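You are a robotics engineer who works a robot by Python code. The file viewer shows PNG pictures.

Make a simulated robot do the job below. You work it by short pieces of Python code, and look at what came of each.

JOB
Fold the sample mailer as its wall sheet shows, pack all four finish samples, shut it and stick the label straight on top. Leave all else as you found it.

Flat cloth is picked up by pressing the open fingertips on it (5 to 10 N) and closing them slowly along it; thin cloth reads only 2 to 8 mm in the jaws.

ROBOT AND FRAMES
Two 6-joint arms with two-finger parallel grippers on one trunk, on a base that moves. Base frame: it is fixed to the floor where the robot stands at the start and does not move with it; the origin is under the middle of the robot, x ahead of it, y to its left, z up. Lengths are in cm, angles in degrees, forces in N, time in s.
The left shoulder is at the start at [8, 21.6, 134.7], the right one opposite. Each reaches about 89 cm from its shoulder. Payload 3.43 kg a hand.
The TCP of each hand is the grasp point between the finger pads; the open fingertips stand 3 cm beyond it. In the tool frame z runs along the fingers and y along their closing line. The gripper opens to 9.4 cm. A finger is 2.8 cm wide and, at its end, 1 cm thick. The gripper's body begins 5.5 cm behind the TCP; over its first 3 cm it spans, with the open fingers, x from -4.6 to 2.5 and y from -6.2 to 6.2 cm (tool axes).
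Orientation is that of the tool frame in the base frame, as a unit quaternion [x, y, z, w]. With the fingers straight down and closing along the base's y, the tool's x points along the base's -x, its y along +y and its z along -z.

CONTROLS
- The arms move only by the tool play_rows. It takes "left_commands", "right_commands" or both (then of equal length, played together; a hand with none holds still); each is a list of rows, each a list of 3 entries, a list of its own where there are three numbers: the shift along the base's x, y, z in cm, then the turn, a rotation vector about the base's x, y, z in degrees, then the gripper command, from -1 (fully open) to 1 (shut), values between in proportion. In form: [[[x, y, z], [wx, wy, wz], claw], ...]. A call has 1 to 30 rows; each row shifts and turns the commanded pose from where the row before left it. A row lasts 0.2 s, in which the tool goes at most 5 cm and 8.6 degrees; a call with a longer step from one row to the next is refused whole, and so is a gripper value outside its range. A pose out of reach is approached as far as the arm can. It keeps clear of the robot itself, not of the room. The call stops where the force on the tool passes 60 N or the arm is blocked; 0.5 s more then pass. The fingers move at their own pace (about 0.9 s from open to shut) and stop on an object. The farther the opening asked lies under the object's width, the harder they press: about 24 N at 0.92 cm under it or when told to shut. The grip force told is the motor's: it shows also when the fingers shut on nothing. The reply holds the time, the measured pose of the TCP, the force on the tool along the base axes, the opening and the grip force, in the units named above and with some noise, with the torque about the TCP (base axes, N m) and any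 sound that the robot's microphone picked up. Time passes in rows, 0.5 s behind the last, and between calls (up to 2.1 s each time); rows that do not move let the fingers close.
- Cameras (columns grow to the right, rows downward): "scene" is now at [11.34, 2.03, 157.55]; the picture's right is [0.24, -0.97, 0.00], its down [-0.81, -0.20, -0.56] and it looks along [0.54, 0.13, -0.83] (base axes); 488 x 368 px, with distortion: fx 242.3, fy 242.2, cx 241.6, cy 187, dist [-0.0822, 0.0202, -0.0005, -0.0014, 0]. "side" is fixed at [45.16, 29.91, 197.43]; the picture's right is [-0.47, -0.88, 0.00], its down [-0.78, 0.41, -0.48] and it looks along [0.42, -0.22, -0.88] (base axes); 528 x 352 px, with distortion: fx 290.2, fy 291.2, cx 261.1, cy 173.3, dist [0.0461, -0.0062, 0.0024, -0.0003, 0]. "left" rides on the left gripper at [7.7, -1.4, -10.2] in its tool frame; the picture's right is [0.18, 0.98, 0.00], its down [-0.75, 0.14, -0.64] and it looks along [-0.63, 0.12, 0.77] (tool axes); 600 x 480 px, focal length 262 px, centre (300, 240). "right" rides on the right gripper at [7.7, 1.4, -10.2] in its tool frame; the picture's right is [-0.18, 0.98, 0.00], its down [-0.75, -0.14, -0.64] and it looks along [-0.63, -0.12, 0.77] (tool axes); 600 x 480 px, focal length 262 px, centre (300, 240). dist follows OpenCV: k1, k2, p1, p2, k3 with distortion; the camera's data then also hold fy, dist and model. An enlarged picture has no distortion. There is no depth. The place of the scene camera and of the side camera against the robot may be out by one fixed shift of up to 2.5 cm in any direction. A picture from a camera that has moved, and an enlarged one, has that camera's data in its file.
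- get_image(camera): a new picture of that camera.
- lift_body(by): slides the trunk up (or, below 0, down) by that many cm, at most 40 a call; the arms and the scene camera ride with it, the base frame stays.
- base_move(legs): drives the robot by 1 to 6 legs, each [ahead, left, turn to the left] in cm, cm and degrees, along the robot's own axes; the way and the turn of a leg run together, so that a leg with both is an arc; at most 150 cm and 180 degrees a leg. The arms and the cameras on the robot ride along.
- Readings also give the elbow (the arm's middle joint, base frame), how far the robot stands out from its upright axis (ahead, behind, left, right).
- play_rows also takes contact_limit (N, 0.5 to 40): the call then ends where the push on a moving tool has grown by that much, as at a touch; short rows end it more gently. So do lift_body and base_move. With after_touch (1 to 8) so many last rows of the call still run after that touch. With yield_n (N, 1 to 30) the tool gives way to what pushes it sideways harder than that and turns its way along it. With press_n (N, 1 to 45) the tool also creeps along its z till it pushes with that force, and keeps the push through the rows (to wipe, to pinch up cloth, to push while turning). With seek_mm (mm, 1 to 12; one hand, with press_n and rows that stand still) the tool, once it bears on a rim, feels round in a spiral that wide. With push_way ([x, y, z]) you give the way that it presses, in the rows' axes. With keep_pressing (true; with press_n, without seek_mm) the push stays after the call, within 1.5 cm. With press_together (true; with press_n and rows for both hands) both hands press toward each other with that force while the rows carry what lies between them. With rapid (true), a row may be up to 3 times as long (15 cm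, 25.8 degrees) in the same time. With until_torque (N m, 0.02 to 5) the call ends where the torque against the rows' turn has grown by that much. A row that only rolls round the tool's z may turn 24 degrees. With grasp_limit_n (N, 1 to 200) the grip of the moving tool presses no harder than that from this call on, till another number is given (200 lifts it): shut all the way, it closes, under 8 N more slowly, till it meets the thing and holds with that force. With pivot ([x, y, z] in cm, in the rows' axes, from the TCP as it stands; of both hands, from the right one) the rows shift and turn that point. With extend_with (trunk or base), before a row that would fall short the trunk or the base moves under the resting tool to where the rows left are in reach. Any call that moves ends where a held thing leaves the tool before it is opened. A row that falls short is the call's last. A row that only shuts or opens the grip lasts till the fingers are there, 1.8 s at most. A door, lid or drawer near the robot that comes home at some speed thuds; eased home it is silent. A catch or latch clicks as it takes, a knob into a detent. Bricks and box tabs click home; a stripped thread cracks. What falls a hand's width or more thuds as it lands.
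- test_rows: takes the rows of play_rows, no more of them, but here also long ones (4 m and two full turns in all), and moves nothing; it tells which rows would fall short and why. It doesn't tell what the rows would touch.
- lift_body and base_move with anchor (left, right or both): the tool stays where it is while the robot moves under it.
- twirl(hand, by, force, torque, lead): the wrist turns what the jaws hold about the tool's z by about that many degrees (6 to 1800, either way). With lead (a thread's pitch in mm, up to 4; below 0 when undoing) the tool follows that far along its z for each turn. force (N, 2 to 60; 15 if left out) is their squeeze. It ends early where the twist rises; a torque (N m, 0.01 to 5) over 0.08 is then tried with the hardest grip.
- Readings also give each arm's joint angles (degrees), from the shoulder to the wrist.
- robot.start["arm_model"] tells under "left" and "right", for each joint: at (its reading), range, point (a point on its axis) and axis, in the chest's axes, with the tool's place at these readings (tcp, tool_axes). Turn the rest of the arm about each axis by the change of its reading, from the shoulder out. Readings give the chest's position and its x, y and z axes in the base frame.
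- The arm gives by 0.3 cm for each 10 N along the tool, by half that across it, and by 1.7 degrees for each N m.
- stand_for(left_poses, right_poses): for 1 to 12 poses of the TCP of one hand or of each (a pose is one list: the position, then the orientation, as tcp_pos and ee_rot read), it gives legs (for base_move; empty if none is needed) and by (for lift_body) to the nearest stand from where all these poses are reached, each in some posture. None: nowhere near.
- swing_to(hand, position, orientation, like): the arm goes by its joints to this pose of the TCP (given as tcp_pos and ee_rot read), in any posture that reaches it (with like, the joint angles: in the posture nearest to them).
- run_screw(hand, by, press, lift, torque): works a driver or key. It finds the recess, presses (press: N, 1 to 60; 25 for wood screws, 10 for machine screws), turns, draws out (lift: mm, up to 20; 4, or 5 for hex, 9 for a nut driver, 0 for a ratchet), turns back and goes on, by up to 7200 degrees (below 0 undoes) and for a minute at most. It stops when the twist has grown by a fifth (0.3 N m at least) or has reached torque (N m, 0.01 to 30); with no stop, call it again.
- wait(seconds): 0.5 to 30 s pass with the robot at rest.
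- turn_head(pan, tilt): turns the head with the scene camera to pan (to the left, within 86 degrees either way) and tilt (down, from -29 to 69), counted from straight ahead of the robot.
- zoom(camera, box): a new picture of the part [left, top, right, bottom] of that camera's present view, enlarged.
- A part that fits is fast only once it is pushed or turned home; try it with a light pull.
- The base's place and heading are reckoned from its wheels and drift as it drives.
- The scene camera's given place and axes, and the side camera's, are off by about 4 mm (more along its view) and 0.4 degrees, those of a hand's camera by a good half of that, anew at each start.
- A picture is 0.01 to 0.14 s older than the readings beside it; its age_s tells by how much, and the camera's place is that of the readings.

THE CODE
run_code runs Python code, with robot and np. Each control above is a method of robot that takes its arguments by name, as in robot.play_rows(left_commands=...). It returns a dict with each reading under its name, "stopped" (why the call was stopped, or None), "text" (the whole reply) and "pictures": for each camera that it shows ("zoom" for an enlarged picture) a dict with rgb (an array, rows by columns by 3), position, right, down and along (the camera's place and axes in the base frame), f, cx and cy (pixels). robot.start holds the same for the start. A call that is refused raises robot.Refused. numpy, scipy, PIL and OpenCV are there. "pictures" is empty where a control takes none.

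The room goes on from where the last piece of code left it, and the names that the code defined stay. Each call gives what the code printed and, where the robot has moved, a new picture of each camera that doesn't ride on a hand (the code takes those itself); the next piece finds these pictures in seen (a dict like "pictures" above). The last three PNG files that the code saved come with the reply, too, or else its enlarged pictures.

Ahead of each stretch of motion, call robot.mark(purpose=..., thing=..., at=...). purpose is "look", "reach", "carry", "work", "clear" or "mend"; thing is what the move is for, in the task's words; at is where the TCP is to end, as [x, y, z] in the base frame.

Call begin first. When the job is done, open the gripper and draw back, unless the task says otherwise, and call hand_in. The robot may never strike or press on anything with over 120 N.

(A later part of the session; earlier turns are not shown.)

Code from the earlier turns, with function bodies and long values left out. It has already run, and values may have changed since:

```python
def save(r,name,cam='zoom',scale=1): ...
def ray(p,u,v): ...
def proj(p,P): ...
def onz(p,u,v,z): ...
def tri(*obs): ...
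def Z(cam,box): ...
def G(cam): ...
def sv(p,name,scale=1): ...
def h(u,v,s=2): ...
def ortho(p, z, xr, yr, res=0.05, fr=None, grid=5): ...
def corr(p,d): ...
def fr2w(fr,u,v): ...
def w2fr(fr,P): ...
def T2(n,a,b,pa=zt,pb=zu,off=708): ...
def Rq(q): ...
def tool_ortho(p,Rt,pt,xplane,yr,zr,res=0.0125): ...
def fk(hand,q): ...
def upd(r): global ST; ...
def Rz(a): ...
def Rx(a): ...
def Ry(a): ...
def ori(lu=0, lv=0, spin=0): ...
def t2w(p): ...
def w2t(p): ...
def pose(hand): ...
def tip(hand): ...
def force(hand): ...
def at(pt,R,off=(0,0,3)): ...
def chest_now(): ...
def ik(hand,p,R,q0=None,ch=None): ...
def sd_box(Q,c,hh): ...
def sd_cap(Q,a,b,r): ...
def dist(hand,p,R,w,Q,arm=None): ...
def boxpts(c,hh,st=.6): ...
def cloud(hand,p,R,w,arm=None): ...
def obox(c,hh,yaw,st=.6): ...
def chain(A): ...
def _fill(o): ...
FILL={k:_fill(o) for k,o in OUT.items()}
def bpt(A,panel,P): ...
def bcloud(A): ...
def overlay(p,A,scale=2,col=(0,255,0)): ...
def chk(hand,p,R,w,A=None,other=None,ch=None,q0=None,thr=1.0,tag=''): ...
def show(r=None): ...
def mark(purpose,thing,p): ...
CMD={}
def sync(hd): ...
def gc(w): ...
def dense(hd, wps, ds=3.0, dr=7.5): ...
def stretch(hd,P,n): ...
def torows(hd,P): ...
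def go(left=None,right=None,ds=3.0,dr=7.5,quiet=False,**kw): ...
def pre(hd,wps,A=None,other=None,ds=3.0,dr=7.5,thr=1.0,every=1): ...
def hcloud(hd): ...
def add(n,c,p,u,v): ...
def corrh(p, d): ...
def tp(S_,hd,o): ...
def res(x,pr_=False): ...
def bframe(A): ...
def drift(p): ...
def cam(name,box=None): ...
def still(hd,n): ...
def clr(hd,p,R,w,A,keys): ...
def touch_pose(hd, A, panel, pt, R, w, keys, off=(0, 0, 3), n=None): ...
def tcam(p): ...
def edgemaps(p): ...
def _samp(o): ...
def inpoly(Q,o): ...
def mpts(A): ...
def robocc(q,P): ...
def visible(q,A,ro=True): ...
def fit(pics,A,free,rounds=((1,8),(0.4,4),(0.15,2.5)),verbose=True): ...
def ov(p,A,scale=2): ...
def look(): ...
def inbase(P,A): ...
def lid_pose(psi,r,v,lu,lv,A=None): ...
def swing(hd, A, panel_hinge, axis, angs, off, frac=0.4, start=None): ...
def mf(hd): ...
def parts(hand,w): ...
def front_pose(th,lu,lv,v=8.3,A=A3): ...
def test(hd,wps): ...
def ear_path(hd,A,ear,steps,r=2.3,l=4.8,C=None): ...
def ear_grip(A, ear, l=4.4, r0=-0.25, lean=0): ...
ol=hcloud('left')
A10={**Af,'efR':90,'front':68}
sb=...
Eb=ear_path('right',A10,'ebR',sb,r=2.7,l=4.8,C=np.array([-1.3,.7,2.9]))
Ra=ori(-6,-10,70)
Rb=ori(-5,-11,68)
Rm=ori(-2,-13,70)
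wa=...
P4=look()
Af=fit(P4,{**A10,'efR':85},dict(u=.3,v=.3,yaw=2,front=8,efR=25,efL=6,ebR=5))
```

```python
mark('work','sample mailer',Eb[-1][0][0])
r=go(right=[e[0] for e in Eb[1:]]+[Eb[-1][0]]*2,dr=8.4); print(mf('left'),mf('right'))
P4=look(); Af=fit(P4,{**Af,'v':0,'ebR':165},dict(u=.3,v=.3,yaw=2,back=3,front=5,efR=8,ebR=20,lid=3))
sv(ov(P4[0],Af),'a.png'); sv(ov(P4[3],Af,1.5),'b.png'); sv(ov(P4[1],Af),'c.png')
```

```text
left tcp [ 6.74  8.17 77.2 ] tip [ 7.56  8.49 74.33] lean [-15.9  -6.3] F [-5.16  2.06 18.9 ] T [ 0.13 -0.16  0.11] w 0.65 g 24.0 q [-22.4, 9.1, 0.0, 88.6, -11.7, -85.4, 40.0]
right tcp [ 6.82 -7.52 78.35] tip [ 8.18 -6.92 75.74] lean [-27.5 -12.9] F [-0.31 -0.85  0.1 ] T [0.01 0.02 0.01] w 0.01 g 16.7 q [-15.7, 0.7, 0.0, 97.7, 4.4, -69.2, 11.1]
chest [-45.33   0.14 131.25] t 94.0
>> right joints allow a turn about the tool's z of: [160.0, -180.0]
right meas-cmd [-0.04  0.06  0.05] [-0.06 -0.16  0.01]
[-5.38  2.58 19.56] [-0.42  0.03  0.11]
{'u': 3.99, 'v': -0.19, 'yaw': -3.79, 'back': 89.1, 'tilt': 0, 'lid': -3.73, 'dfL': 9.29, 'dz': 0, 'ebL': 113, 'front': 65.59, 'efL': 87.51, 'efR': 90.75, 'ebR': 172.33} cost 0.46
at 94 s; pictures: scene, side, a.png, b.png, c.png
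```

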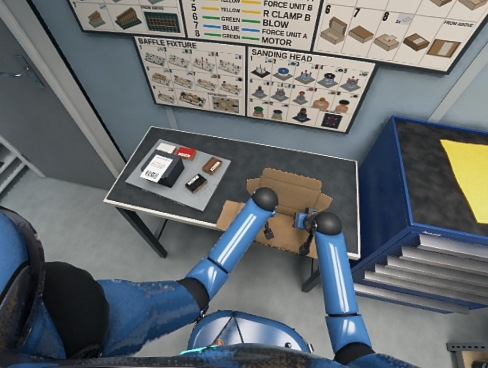

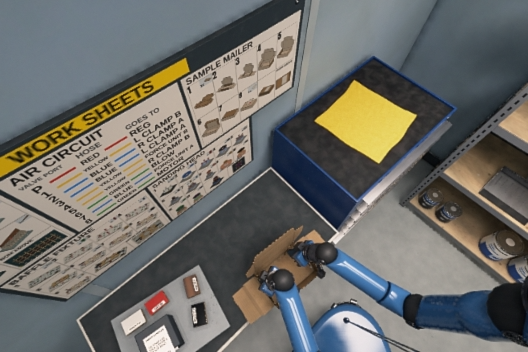

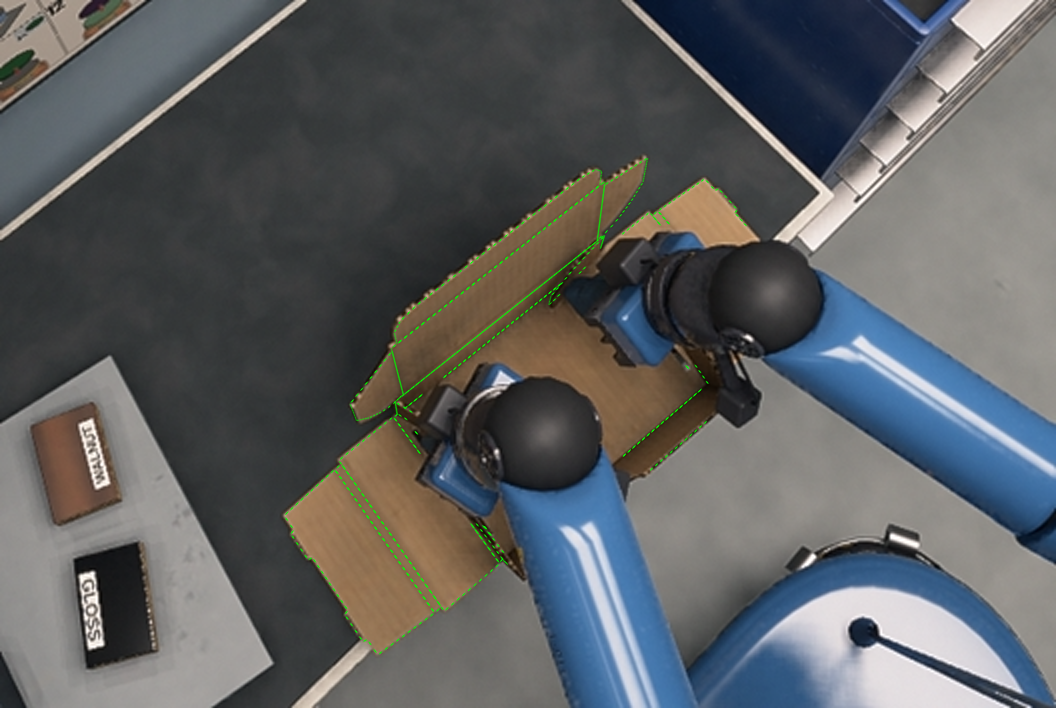

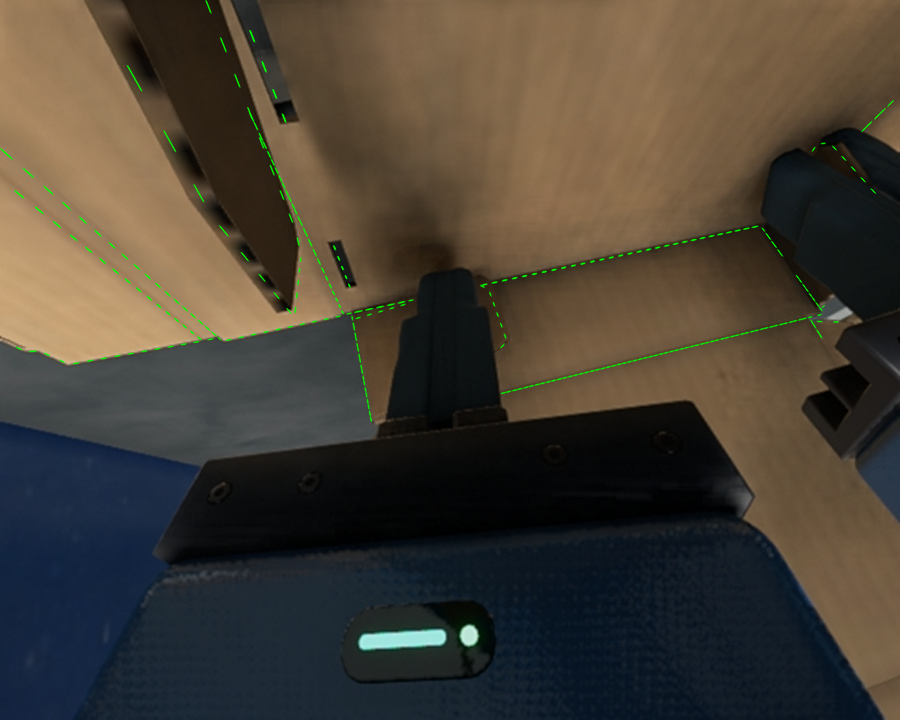

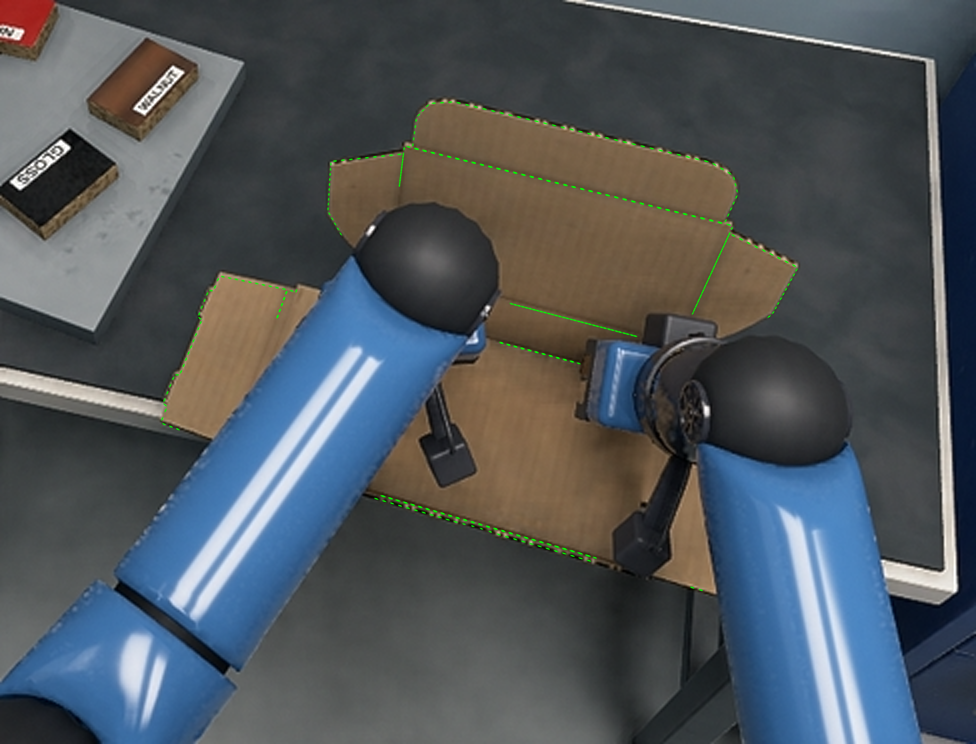

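```python
A11={**Af,'u':3.99,'v':-.08,'yaw':-3.85,'back':88.5,'lid':-3,'front':66,'efR':90.5,'ebR':88}
ol=hcloud('left')
print({k:(FILL[k].min(0).round(2),FILL[k].max(0).round(2),len(FILL[k])) for k in ('oR','sR','iR','efR','ebR','front','dfR','tuck')})
W=5.0; Rf=ori(-38,0,A11['yaw'])
wf=[]
for th in (52,64,73,82,91):
    Ab={**A11,'front':th}; P=bpt(Ab,'front',[-6.7-3.9,-7.0,-.12]); 
    p=at(P,Rf,(-1.3,0,2.9)); wf.append((p,Rf,W,1.0)); chk('right',p,Rf,W,Ab if th>60 else A11,ol,tag='%d %s'%(th,p+3*Rf[:,2]))
Ra=ori(-27,-10,4); Rb=ori(-30,-6,0); Rc=ori(-36,-1,-3)
wa=[(at([6.0,-7.4,77.2],Ra),Ra,0,1.5),(at([3.2,-7.4,80.8],Ra),Ra,.5),(at([-4,-7.3,81.8],Rb),Rb,3.5),(at([-7.6,-7,79.6],Rc),Rc,W),wf[0][:3]]
pre('right',wa,A11,ol,thr=1.2)
```

```text
{'oR': (array([ -6.8, -16.4,   0. ]), array([  6.8, -11. ,   0. ]), 579), 'sR': (array([ -6.45, -17.05,   0.  ]), array([  6.45, -16.4 ,   0.  ]), 138), 'iR': (array([ -6.45, -22.5 ,   0.  ]), array([  6.45, -17.05,   0.  ]), 552), 'efR': (array([-11.85, -16.95,   0.  ]), array([ -7.05, -10.65,   0.  ]), 235), 'ebR': (array([  7.1 , -16.95,   0.  ]), array([ 11.9 , -10.65,   0.  ]), 235), 'front': (array([-12.  , -10.65,   0.  ]), array([-6.7 , 10.65,  0.  ]), 897), 'dfR': (array([ 12.35, -14.25,   0.  ]), array([24.5 , -9.85,  0.  ]), 352), 'tuck': (array([25.25, -9.35,  0.  ]), array([30.  ,  9.35,  0.  ]), 675)}
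52 [-6.52 -6.3  75.88] right q [-43 -21 115 -27 -66  52] err0.0 mg32 front:tipa0.9,tipb0.9 | efR:tipb1.0
64 [-5.85 -6.34 76.33] right q [-42 -21 115 -26 -67  50] err0.0 mg32 front:tipa0.0,tipb0.0 | efR:tipb0.2
73 [-5.29 -6.38 76.57] right q [-41 -20 115 -26 -67  49] err0.0 mg32 front:tipa0.0,tipb-0.0 | efR:tipb0.2
82 [-4.71 -6.42 76.72] right q [-40 -19 115 -25 -67  48] err0.0 mg32 front:tipa0.1,tipb-0.0 | efR:tipb0.2
91 [-4.11 -6.46 76.78] right q [-39 -19 114 -25 -67  47] err0.0 mg33 front:tipa0.1,tipb-0.0 | efR:tipb0.2
0 right q [-16  -1 101   3 -71  12] err0.0 mg44 
1 right q [-17  -2 104   2 -73  13] err0.0 mg42 
2 right q [-18  -4 109   1 -76  14] err0.0 mg38 
3 right q [-19  -5 114   1 -80  15] err0.0 mg33 
4 right q [-21  -9 118  -2 -79  19] err0.0 mg29 
5 right q [-25 -13 122  -5 -79  23] err0.0 mg25 
6 right q [-29 -16 125  -9 -79  28] err0.0 mg22 
7 right q [-35 -20 125 -16 -75  36] err0.0 mg22 
8 right q [-42 -23 123 -23 -73  46] err0.0 mg24 
9 right q [-42 -22 119 -25 -69  49] err0.0 mg28 front:tipa0.8,tipb0.6 | efR:tipb0.7
10 right q [-43 -21 115 -27 -66  52] err0.0 mg32 front:tipa0.9,tipb0.9 | efR:tipb1.0
at 94 s; pictures: none, as the robot has not moved
```

```python
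wa=[(at([6.0,-7.4,77.2],Ra),Ra,0,1.5),(at([3.2,-7.4,80.8],Ra),Ra,.5),(at([-4,-7.1,81.8],Rb),Rb,3.5),(at([-8.0,-6.6,79.6],Rc),Rc,W),(wf[0][0]+[-.3,0,.4],Rf,W)]
mark('reach','sample mailer',wa[-1][0])
go(right=wa,dr=8.4,quiet=True)
P4=look(); Af=fit(P4,{**A11},dict(front=5,efR=8,ebR=15,efL=5))
mark('work','sample mailer',wf[-1][0])
r=go(right=wf[1:]+[wf[-1]]*2); print(mf('left'),mf('right'))
P5=look(); Ag=fit(P5,{**Af,'front':90},dict(u=.3,v=.3,yaw=2,front=6,efR=6,ebR=6,efL=6))
sv(ov(P5[0],Ag),'a.png'); sv(ov(P5[3],Ag,1.5),'b.png'); sv(ov(P5[2],Ag,1.5),'c.png')
```

```text
{'u': 3.99, 'v': -0.08, 'yaw': -3.85, 'back': 88.5, 'tilt': 0, 'lid': -3, 'dfL': 9.29, 'dz': 0, 'ebL': 113, 'front': 67.11, 'efL': 88.85, 'efR': 88.9, 'ebR': 85.45} cost 0.47
left tcp [ 6.78  8.14 77.2 ] tip [ 7.6   8.45 74.33] lean [-15.9  -6.1] F [-4.34  2.9  18.  ] T [ 0.01 -0.14  0.17] w 0.65 g 23.7 q [-22.3, 9.2, 0.0, 88.5, -11.6, -85.4, 40.1]
right tcp [-5.99 -6.34 79.28] tip [-4.16 -6.35 76.9 ] lean [-37.6   0.2] F [-3.35  0.19  0.2 ] T [ 0.01  0.05 -0.06] w 5.02 g 0.0 q [-39.0, -18.3, 0.0, 114.4, -24.8, -67.4, 46.6]
chest [-45.35   0.14 131.25] t 97.9
>> right joints allow a turn about the tool's z of: [120.0, -210.0]
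right meas-cmd [-0.04  0.12  0.14] [-0.19  0.37 -0.04]
[-3.76  2.03 18.78] [-2.53  0.28  0.44]
{'u': 4.07, 'v': -0.11, 'yaw': -3.53, 'back': 88.5, 'tilt': 0, 'lid': -3, 'dfL': 9.29, 'dz': 0, 'ebL': 113, 'front': 90.7, 'efL': 88.07, 'efR': 89.87, 'ebR': 85.62} cost 0.46
at 98 s; pictures: scene, side, a.png, b.png, c.png
```

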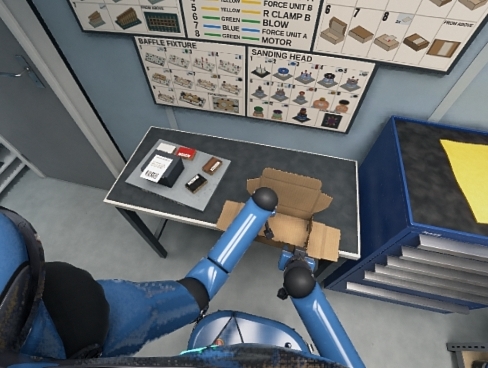

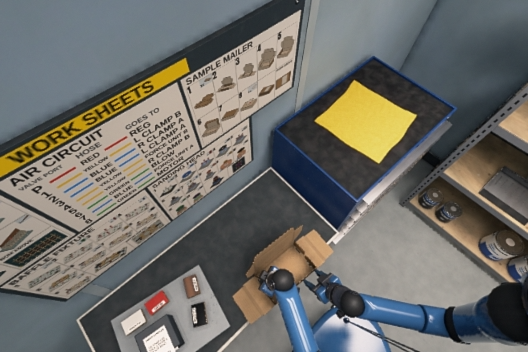

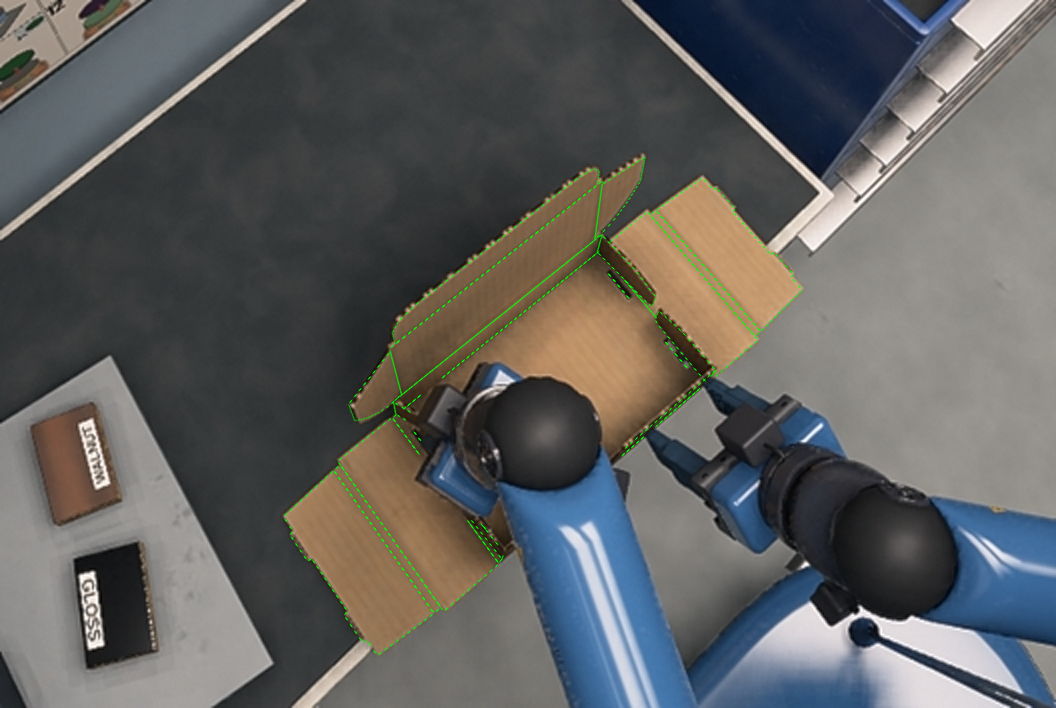

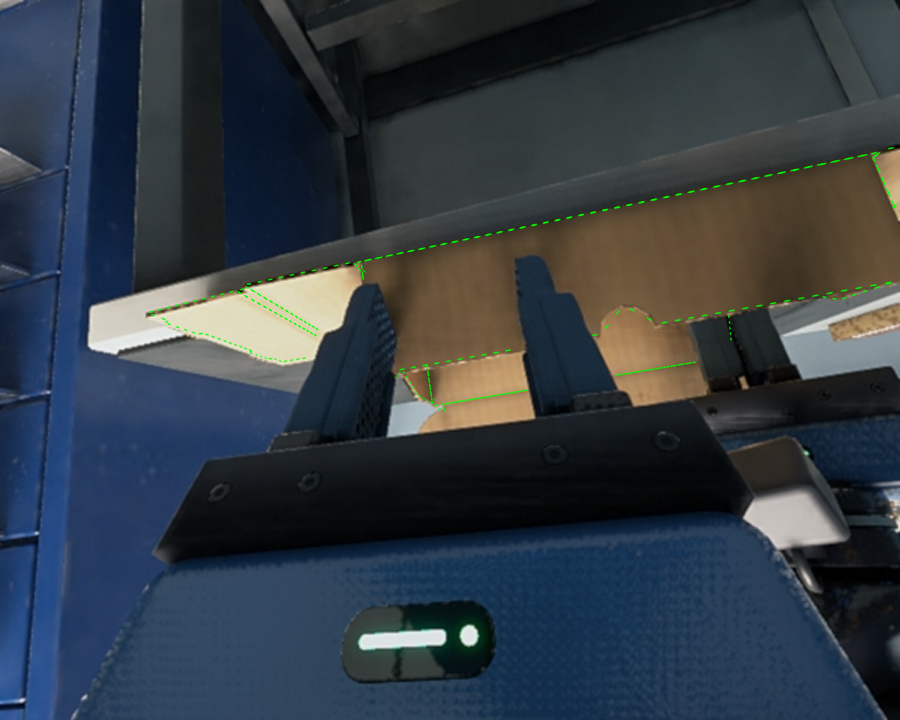

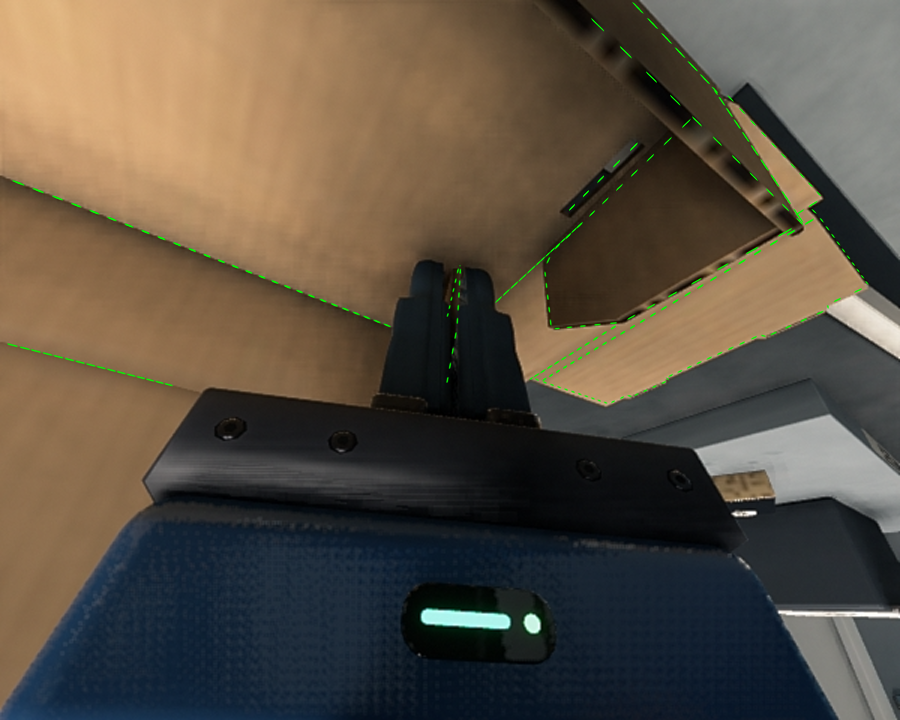

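```python
A12={**Ag,'u':4.02,'v':-.1,'yaw':-3.7,'front':81,'ebR':86,'efR':89.5}
def side_path(hd,A,steps,W=5.0):
    S='R' if hd=='right' else 'L'; sg=-1 if hd=='right' else 1; out=[]
    for o,s,i,lu,lv,ul,r,w in steps:
        Ab={**A,'o'+S:o,'s'+S:s,'i'+S:i}; R=Rz(A['yaw'])@ori(lu,lv*sg,0)
        off=(0,-sg*(w/2+.45),3)
        p,d=touch_pose(hd,Ab,'i'+S,[ul,sg*(11+r)],R,w,['i'+S],off)
        out.append(((p,R,w),Ab,d))
    return out
def contact(hd,p,R,w,A,panel):
    Q=bcloud(A)[panel]; L=(Q-p)@R; best=None
    for n,(c,hh) in parts(hd,w).items():
        d=sd_box(L,np.array(c),np.array(hh)); k=d.argmin()
        if best is None or d[k]<best[0]: best=(d[k],n,FILL[panel][k][:2],L[k])
    return best
s1=[(-9,0,0,-55,0,-3.9,8.9,5),(0,0,0,-55,0,-3.9,8.9,5),(10,0,0,-55,3,-3.9,8.9,5),(20,0,0,-55,7,-3.9,8.9,5),(30,0,0,-54,12,-3.9,8.9,5),(40,0,0,-51,18,-3.7,9,5),(50,0,0,-47,23,-3.3,9.1,5),(60,0,0,-42,27,-2.6,9.3,5),(70,0,0,-36,29,-1.6,9.5,5),(80,0,0,-30,29,-.5,9.6,5),(88,0,0,-25,27,.5,9.7,5)]
S1=side_path('right',A12,s1)
for (w_,Ab,d),s in zip(S1,s1):
    c=contact('right',*w_,Ab,'iR'); chk('right',*w_,Ab if s[0]>=0 else A12,ol,tag='%d d%.1f %s %s %s'%(s[0],d,c[1],c[2],c[3].round(1)),thr=1.2)
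print([w_[0][0].round(1) for w_ in S1])
```

```text
-9 d3.5 fina [ -6.27 -19.73] [-1.5  2.6 -0.9] right q [ -3 -25  94 -20 -16  23] err0.0 mg41 table:tipa1.1 | iR:fina1.2
0 d3.5 fina [ -6.32 -18.93] [-1.5  3.9 -1. ] right q [ -1 -26  98 -12 -18  14] err0.0 mg40 table:tipa0.3,tipb0.7 | iR:tipa0.8,fina0.1
10 d3.6 fina [ -6.27 -19.73] [-1.5  3.9 -0.9] right q [  4 -26 101  10 -20  -8] err0.0 mg40 table:tipa0.3,tipb0.6 | iR:tipa0.9,fina0.1
20 d3.4 fina [ -6.21 -20.54] [-1.5  4.  -0.8] right q [ 10 -27 104  27 -25 -25] err0.0 mg39 table:tipa0.9,tipb0.6 | iR:tipa0.9,fina0.1
30 d3.1 fina [ -6.14 -21.61] [-1.5  3.8 -0.8] right q [ 14 -27 107  36 -33 -33] err0.0 mg39 table:tipb1.2 | iR:tipa0.8,fina0.1
40 d2.5 fina [ -5.45 -22.15] [-1.4  4.  -0.3] right q [ 17 -25 110  40 -44 -33] err0.0 mg37 iR:tipa0.7,fina0.1
50 d1.8 fina [ -4.41 -22.5 ] [-1.4  4.   0.3] right q [ 18 -23 113  40 -53 -28] err0.0 mg34 iR:tipa0.6,fina0.1
60 d1.0 fina [ -4.41 -22.5 ] [-0.2  4.   0.2] right q [ 16 -20 115  38 -61 -20] err0.0 mg32 iR:tipa0.3,fina0.1
70 d0.6 tipa [ -0.85 -21.3 ] [-1.1  3.5  2.9] right q [ 12 -15 116  35 -69 -12] err0.0 mg31 iR:tipa0.1,fina0.2
80 d0.6 tipa [ -1.65 -20.1 ] [1.3 3.5 3. ] right q [  9 -11 115  31 -76  -5] err0.0 mg32 iR:tipa0.1,fina0.5
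88 d0.6 tipa [ -0.45 -20.5 ] [1.  3.5 3. ] right q [  5  -6 114  27 -82   1] err0.0 mg33 iR:tipa0.1,fina0.8
[array([ -3.7, -21.6,  70.7]), array([ -3.7, -22.3,  72. ]), array([ -3.7, -22.9,  73.4]), array([ -3.6, -23.2,  75. ]), array([ -3.5, -23.1,  76.7]), array([ -3. , -22.6,  78.6]), array([ -2.3, -21.6,  80.3]), array([ -1.3, -20. ,  82. ]), array([ -0. , -18.5,  83.2]), array([  1.4, -17. ,  83.9]), array([  2.6, -15.8,  84.5])]
at 98 s; pictures: none, as the robot has not moved
```

```python
s1=[(-9,0,0,-55,0,-4.9,8.7,5),(0,0,0,-55,0,-4.9,8.7,5),(10,0,0,-55,3,-4.9,8.7,5),(20,0,0,-55,7,-4.8,8.6,5),(30,0,0,-54,12,-4.5,8.5,5),(40,0,0,-51,18,-4.1,8.6,5),(50,0,0,-47,23,-3.5,8.8,5),(60,0,0,-42,27,-2.7,9.1,5),(70,0,0,-36,29,-1.6,9.4,5),(80,0,0,-30,29,-.5,9.6,5),(88,0,0,-25,27,.5,9.7,5)]
S1=side_path('right',A12,s1)
for (w_,Ab,d),s in zip(S1,s1):
    c=contact('right',*w_,Ab,'iR'); chk('right',*w_,Ab if s[0]>=0 else A12,ol,tag='%d d%.1f %s %s %s'%(s[0],d,c[1],c[2],c[3].round(1)),thr=1.5)
p0,R0_=CMD['right']; Rm=Rz(A12['yaw'])@ori(-46,0,0); Rh=S1[0][0][1]
wa=[(p0+[-1.6,-.5,-.3],R0_,5,1.7),(at([-7.3,-13,74.5],Rm),Rm,5),(at([-6.3,-20,70.4],Rh),Rh,5),S1[0][0]]
pre('right',wa,A12,ol,thr=1.5); test('right',wa+[s[0] for s in S1[1:]])
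```

```text
-9 d2.8 fina [ -6.27 -19.73] [-1.5  2.5  0.3] right q [ -4 -26  97 -21 -17  25] err0.0 mg40 table:tipa1.3 | iR:tipa1.4,fina1.1
0 d2.8 fina [ -6.34 -18.66] [-1.5  4.   0.2] right q [ -2 -27 100 -14 -18  17] err0.0 mg39 table:tipa1.3 | iR:tipa0.1,fina0.1
10 d2.9 fina [ -6.28 -19.47] [-1.5  3.8  0.3] right q [  3 -28 103   7 -20  -5] err0.0 mg38 table:tipa1.3 | iR:tipa0.2,fina0.1
20 d2.9 fina [ -6.25 -20.  ] [-1.5  3.9  0.3] right q [  8 -28 106  24 -24 -22] err0.0 mg38 table:tipb1.5 | iR:tipa0.3,fina0.1
30 d2.9 fina [ -6.19 -20.81] [-1.5  4.  -0.1] right q [ 13 -28 108  35 -32 -31] err0.0 mg38 iR:tipa0.6,fina0.1
40 d2.6 fina [ -6.12 -21.88] [-1.4  4.  -0.5] right q [ 17 -26 110  40 -43 -33] err0.0 mg37 iR:tipa0.7,fina0.1
50 d1.8 fina [ -4.8  -22.15] [-1.2  4.   0.3] right q [ 17 -23 113  40 -52 -28] err0.0 mg34 iR:tipa0.6,fina0.1
60 d1.1 fina [ -4.12 -22.5 ] [-0.7  4.   0.3] right q [ 16 -20 115  38 -61 -21] err0.0 mg32 iR:tipa0.4,fina0.1
70 d0.6 tipa [ -0.45 -21.3 ] [-1.5  3.5  3. ] right q [ 12 -16 115  35 -69 -12] err0.0 mg32 iR:tipa0.1,fina0.2
80 d0.6 tipa [ -1.65 -20.1 ] [1.3 3.5 3. ] right q [  9 -11 115  31 -76  -5] err0.0 mg32 iR:tipa0.1,fina0.5
88 d0.6 tipa [ -0.45 -20.5 ] [1.  3.5 3. ] right q [  5  -6 114  27 -82   1] err0.0 mg33 iR:tipa0.1,fina0.8
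0 right q [-39 -20 115 -25 -66  48] err0.0 mg32 front:tipa0.2,tipb0.1 | efR:tipb0.2
1 right q [-40 -21 116 -26 -66  49] err0.0 mg31 front:tipa1.0,tipb0.9 | efR:tipb0.9
2 right q [-39 -24 115 -29 -61  50] err0.0 mg32 front:tipa1.5
3 right q [-38 -27 115 -32 -56  52] err0.0 mg32 
4 right q [-36 -30 114 -36 -51  55] err0.0 mg33 
5 right q [-30 -32 110 -39 -42  54] err0.0 mg34 
6 right q [-22 -32 106 -41 -31  53] err0.0 mg34 
7 right q [-13 -32 101 -42 -20  50] err0.0 mg34 
8 right q [ -8 -29  99 -31 -18  37] err0.0 mg37 
9 right q [ -4 -26  97 -21 -17  25] err0.0 mg40 table:tipa1.3 | iR:tipa1.4,fina1.1
every row is in reach
at 98 s; pictures: scene, side
```

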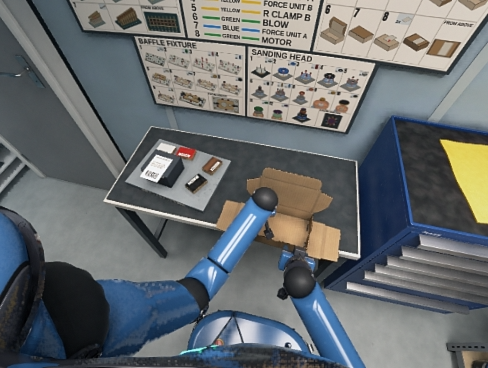

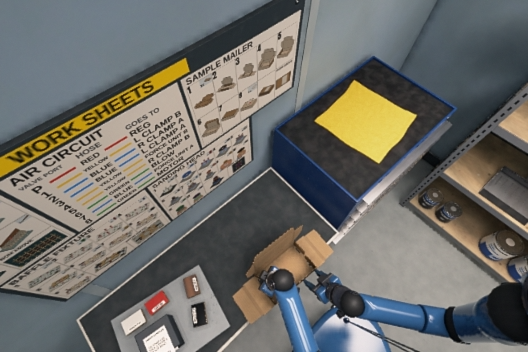

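```python
mark('reach','sample mailer',wa[-1][0])
pl,Rl=CMD['left']
r=go(right=wa,left=[(pl-[0,0,.25],Rl,0)])
P5=look(); Ag=fit(P5,{**A12},dict(u=.3,v=.3,yaw=2,front=10,efR=6,ebR=6,efL=6))
sv(ov(P5[0],Ag),'a.png'); sv(ov(P5[3],Ag,1.5),'b.png'); sv(ov(P5[2],Ag,1.5),'c.png')
```

```text
left tcp [ 6.79  8.14 77.19] tip [ 7.61  8.46 74.32] lean [-16.   -6.3] F [-6.28  2.54 25.4 ] T [ 0.04 -0.11  0.21] w 0.65 g 24.5 q [-22.3, 9.2, 0.0, 88.4, -11.6, -85.2, 40.1]
right tcp [ -4.78 -21.31  71.5 ] tip [ -2.32 -21.46  69.79] lean [-55.1   4.9] F [ 0.03 -0.73  0.6 ] T [ 0.02 -0.01  0.01] w 5.02 g 0.0 q [-3.7, -26.7, 0.0, 97.2, -20.3, -16.8, 23.6]
chest [-45.4    0.13 131.26] t 100.4
>> left joints allow a turn about the tool's z of: [210.0, -130.0]
>> right joints allow a turn about the tool's z of: [150.0, -200.0]
left meas-cmd [ 0.17 -0.02  1.23] [ 0.17 -0.49  0.45]
right meas-cmd [-0.09  0.18  0.12] [ 0.02 -0.14  0.29]
{'u': 4.09, 'v': -0.02, 'yaw': -3.64, 'back': 88.5, 'tilt': 0, 'lid': -3, 'dfL': 9.29, 'dz': 0, 'ebL': 113, 'front': 81.73, 'efL': 88.57, 'efR': 88.27, 'ebR': 84.79} cost 0.47
at 100 s; pictures: scene, side, a.png, b.png, c.png
```

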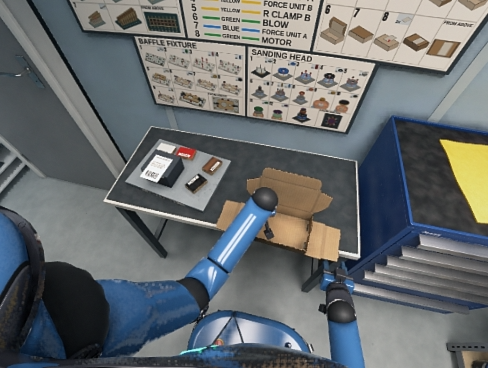

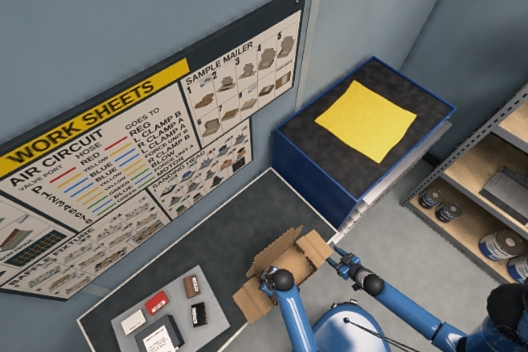

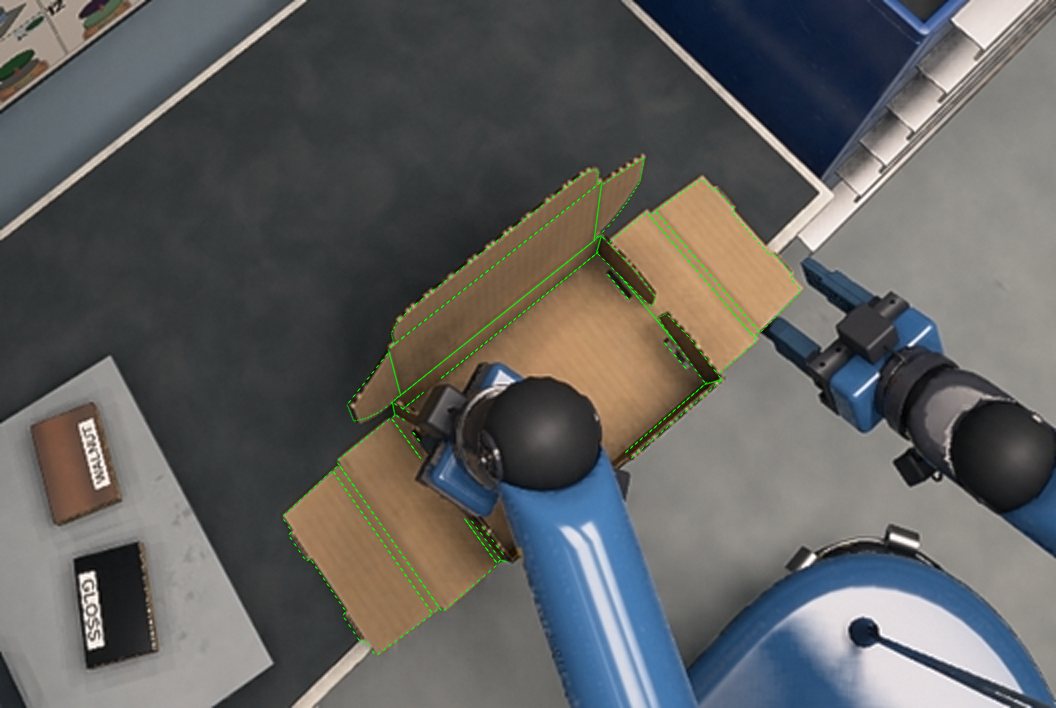

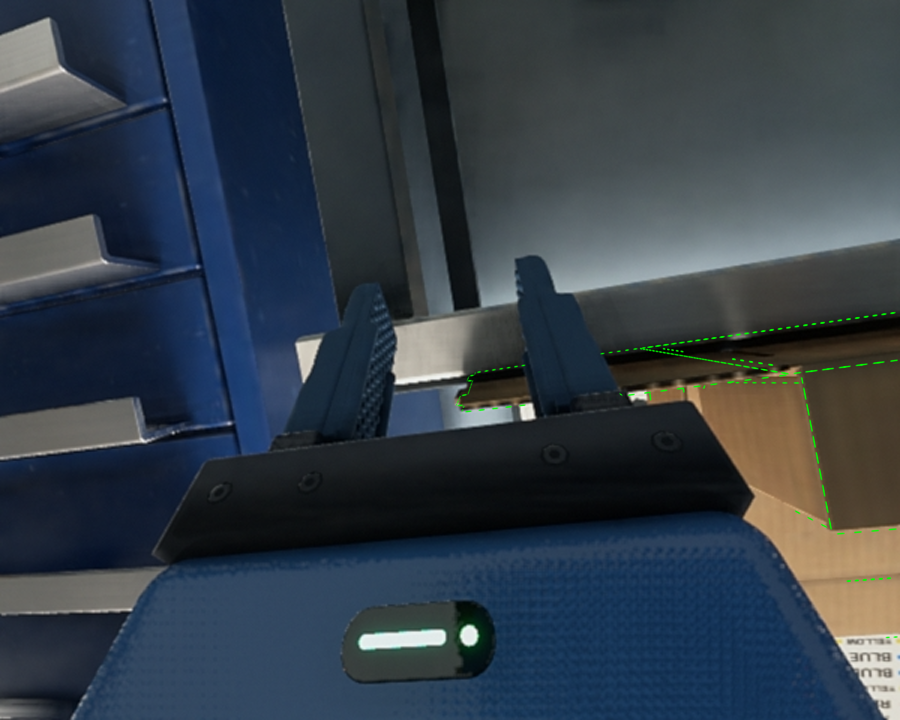

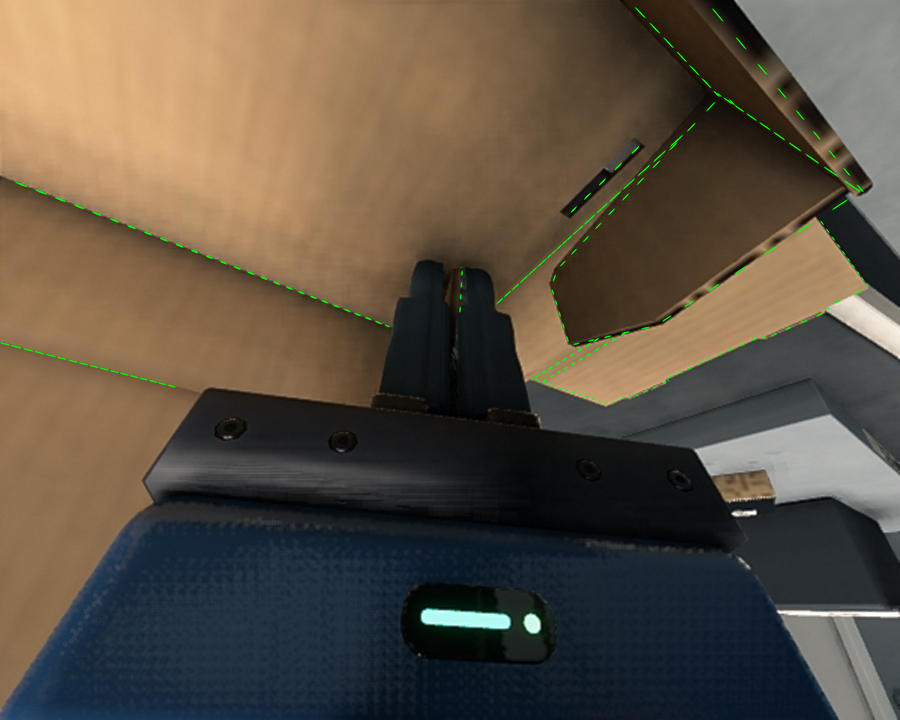

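```python
mark('work','sample mailer',S1[-1][0][0])
ww=[(*s[0],1.7) for s in S1[1:7]]
r=go(right=ww+[ww[-1]]*2); print(mf('left'),mf('right'))
P5=look(); Ah=fit(P5,{**Ag,'oR':45,'sR':4,'iR':4},dict(u=.3,v=.3,yaw=2,oR=12,sR=10,iR=10,front=4,efR=6,ebR=6))
sv(ov(P5[0],Ah),'a.png'); sv(ov(P5[3],Ah,1.5),'b.png'); sv(ov(P5[1],Ah),'c.png')
```

```text
left tcp [ 6.7   7.9  77.12] tip [ 7.53  8.2  74.25] lean [-16.1  -5.9] F [-3.83 -0.11 23.1 ] T [-0.24 -0.11  0.5 ] w 0.69 g 23.8 q [-22.2, 9.3, 0.0, 88.3, -11.2, -85.0, 40.6]
right tcp [ -2.53 -21.31  80.22] tip [ -0.32 -20.39  78.41] lean [-50.6 -26.9] F [-2.03 -1.16  0.6 ] T [ 0.01 -0.04  0.04] w 5.01 g 0.1 q [17.0, -23.7, 0.0, 113.1, 40.2, -51.8, -28.4]
chest [-45.38   0.02 131.17] t 102.4
>> right joints allow a turn about the tool's z of: [200.0, -140.0]
right meas-cmd [-0.02  0.04  0.09] [ 0.04 -0.49  0.35]
[-4.49  0.36 24.04] [-3.1  -0.85 -0.78]
{'u': 4.55, 'v': -0.26, 'yaw': -1.3, 'back': 88.5, 'tilt': 0, 'lid': -3, 'dfL': 9.29, 'dz': 0, 'ebL': 113, 'front': 83.09, 'efL': 88.57, 'efR': 86.82, 'ebR': 85.97, 'oR': 45.42, 'sR': 4.92, 'iR': 4.13} cost 0.42
at 102 s; pictures: scene, side, a.png, b.png, c.png
```

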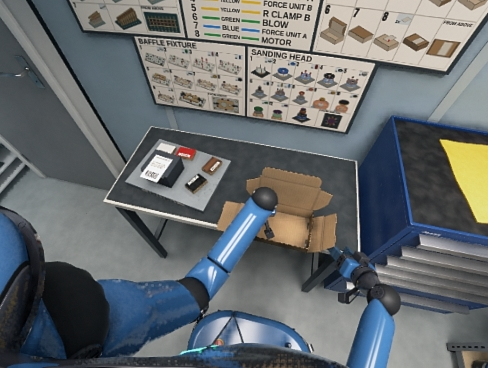

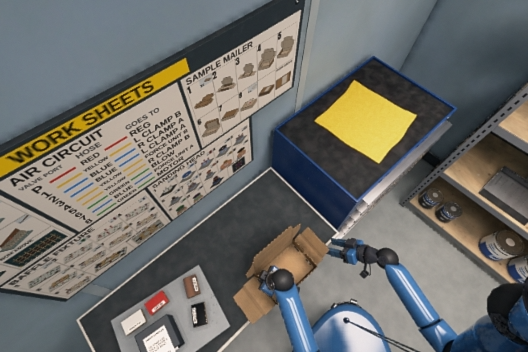

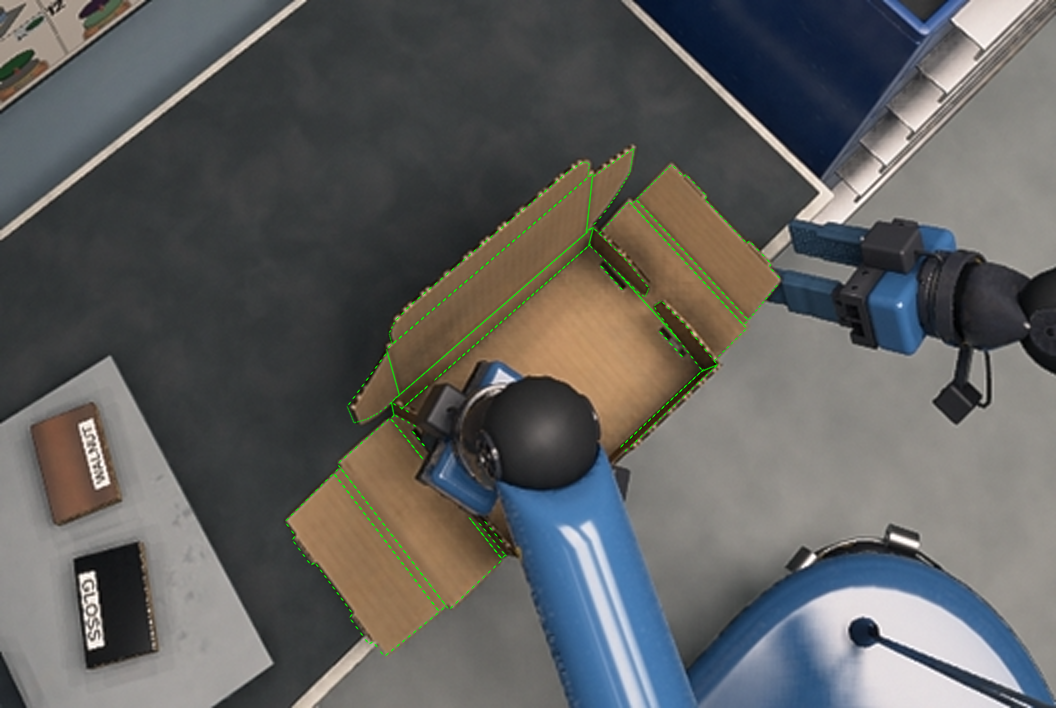

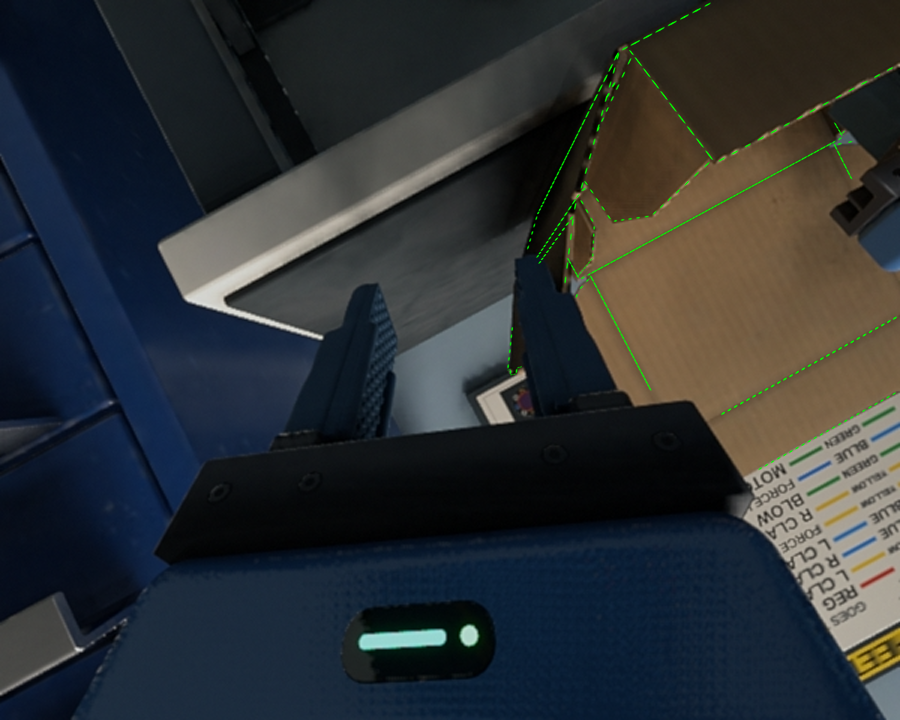

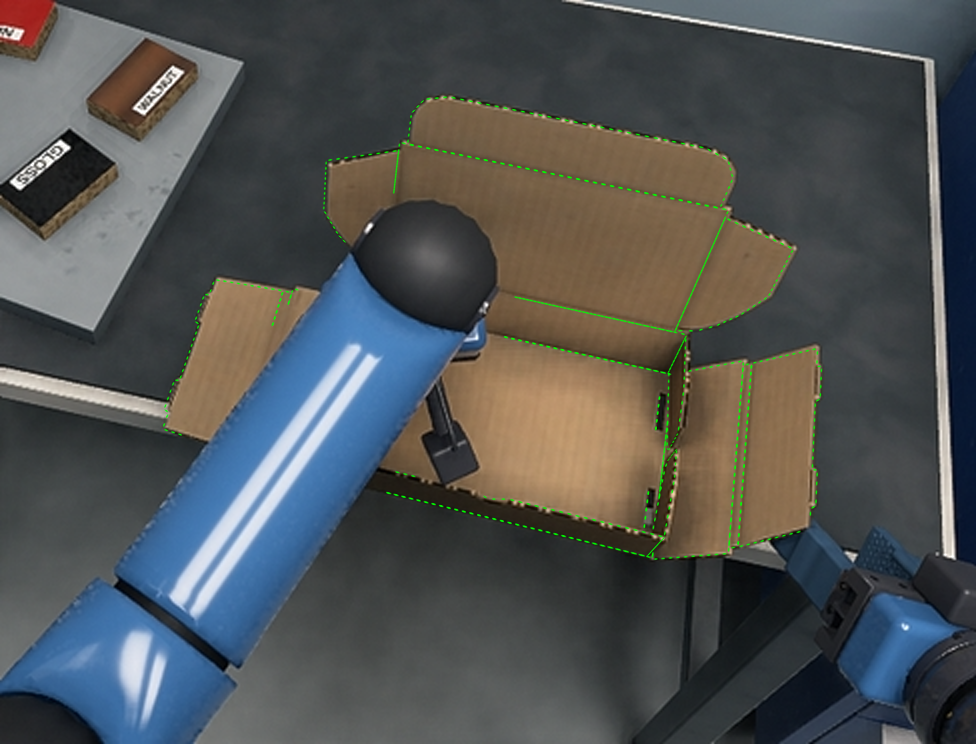

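```python
A13={**Ah,'u':4.55,'v':-.2,'yaw':-1.3}
p,R=pose('right'); tp=p+R@np.array([0,2.95,3]); 
def inpanel(P,A,panel):
    Rb,t=bframe(A); T=chain(A)[panel]; return T[0].T@(np.linalg.solve(Rb,P-t)-T[1])
print(inpanel(tp,A13,'iR'),contact('right',p,R,5,A13,'iR'))
s1=[(55,4,4,-42,28,-4.3,8.9,5),(63,4,4,-37,31,-4.2,9.1,5),(71,4,4,-33,31,-3.4,9.3,5),(79,4,4,-29,29,-1.9,9.5,5),(87,4,4,-25,26,-.4,9.6,5)]
S1=side_path('right',A13,s1); ol=hcloud('left')
for (w_,Ab,d),s in zip(S1,s1):
    c=contact('right',*w_,Ab,'iR'); chk('right',*w_,Ab,ol,tag='%d d%.1f %s %s %s'%(s[0],d,c[1],c[2],c[3].round(1)),thr=1.5)
print(p,[w_[0][0].round(1) for w_ in S1])
```

```text
[ -4.82 -19.62  -1.27] (np.float64(-0.03541494375958365), 'fina', array([ -6.1 , -22.15]), array([-1.21,  3.67,  0.26]))
55 d0.9 fina [ -6.05 -22.1 ] [-0.2  4.   0.3] right q [ 18 -19 114  41 -64 -25] err0.0 mg33 iR:tipa0.2,fina0.1
63 d0.6 tipa [ -3.25 -20.9 ] [-1.2  3.5  3.1] right q [ 17 -17 114  40 -71 -20] err0.0 mg33 iR:tipa0.1,fina0.3
71 d0.6 tipa [ -4.05 -20.1 ] [0.7 3.5 3. ] right q [ 13 -14 115  37 -75 -14] err0.0 mg32 iR:tipa0.1,fina0.5
79 d0.6 tipa [ -3.25 -20.1 ] [1.4 3.5 2.9] right q [  9 -10 114  32 -79  -7] err0.0 mg33 iR:tipa0.1,fina0.7
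87 d0.6 tipa [ -1.25 -20.5 ] [0.9 3.5 3. ] right q [  5  -5 113  27 -83  -1] err0.0 mg32 iR:tipa0.1,fina0.9
[ -2.53 -21.31  80.22] [array([ -1.6, -20.3,  81.5]), array([ -1.3, -19.1,  82.4]), array([ -0.3, -18. ,  83.2]), array([  1.3, -16.9,  83.9]), array([  2.9, -15.5,  84.5])]
at 102 s; pictures: none, as the robot has not moved
```

```python
s1=[(54,4,4,-42,29,-5.0,8.8,5),(62,4,4,-37,32,-4.8,9.0,5),(70,4,4,-33,31,-3.8,9.2,5),(79,4,4,-29,29,-2.1,9.4,5),(87,4,4,-25,26,-.6,9.6,5)]
S1=side_path('right',A13,s1)
for (w_,Ab,d),s in zip(S1,s1): print(contact('right',*w_,Ab,'iR'),w_[0])
mark('work','sample mailer',S1[-1][0][0])
ww=[(*s[0],1.3) for s in S1]
r=go(right=ww+[ww[-1]]*2); print(mf('left'),mf('right'))
P5=look(); Ah=fit(P5,{**A13,'oR':87,'sR':4,'iR':4},dict(u=.5,v=.3,yaw=3,oR=8,sR=10,iR=10,front=4,efR=6,ebR=6))
sv(ov(P5[0],Ah),'a.png'); sv(ov(P5[3],Ah,1.5),'b.png'); sv(ov(P5[1],Ah),'c.png')
```

```text
(np.float64(0.09056176405669153), 'tipa', array([ -4.45, -20.9 ]), array([-1.21,  3.49,  2.58])) [ -2.26 -20.22  81.33]
(np.float64(0.09795572567178262), 'tipa', array([ -4.45, -20.5 ]), array([-0.59,  3.5 ,  2.94])) [ -1.85 -19.22  82.18]
(np.float64(0.09888606564642423), 'tipa', array([ -4.85, -19.7 ]), array([1.16, 3.49, 3.04])) [ -0.74 -18.18  83.04]
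(np.float64(0.1066330093122067), 'tipa', array([ -3.25, -20.1 ]), array([1.2 , 3.51, 2.96])) [  1.06 -16.87  83.85]
(np.float64(0.09522948407625814), 'tipa', array([ -1.65, -20.5 ]), array([1.06, 3.5 , 2.94])) [  2.67 -15.52  84.5 ]
left tcp [ 6.71  7.91 77.12] tip [ 7.54  8.2  74.25] lean [-16.   -5.8] F [-4.17 -0.64 24.9 ] T [-0.26 -0.13  0.41] w 0.69 g 24.6 q [-22.2, 9.3, 0.0, 88.4, -11.2, -85.0, 40.5]
right tcp [  2.67 -15.48  84.57] tip [  3.93 -14.23  82.15] lean [-27.5 -27.3] F [ 1.51 -0.57  0.  ] T [-0.    0.03 -0.04] w 4.99 g 0.2 q [4.7, -5.7, 0.0, 113.5, 26.7, -83.4, -0.9]
chest [-45.34   0.04 131.17] t 104.9
>> right joints allow a turn about the tool's z of: [170.0, -170.0]
right meas-cmd [0.   0.04 0.07] [-0.03 -0.21  0.16]
[-4.18  0.07 24.76] [-0.1  -0.52  0.  ]
{'u': 4.52, 'v': -0.26, 'yaw': -1.53, 'back': 88.5, 'tilt': 0, 'lid': -3, 'dfL': 9.29, 'dz': 0, 'ebL': 113, 'front': 82.27, 'efL': 88.57, 'efR': 84.86, 'ebR': 89.0, 'oR': 90.62, 'sR': 2.31, 'iR': 4.51} cost 0.44
at 105 s; pictures: scene, side, a.png, b.png, c.png
```

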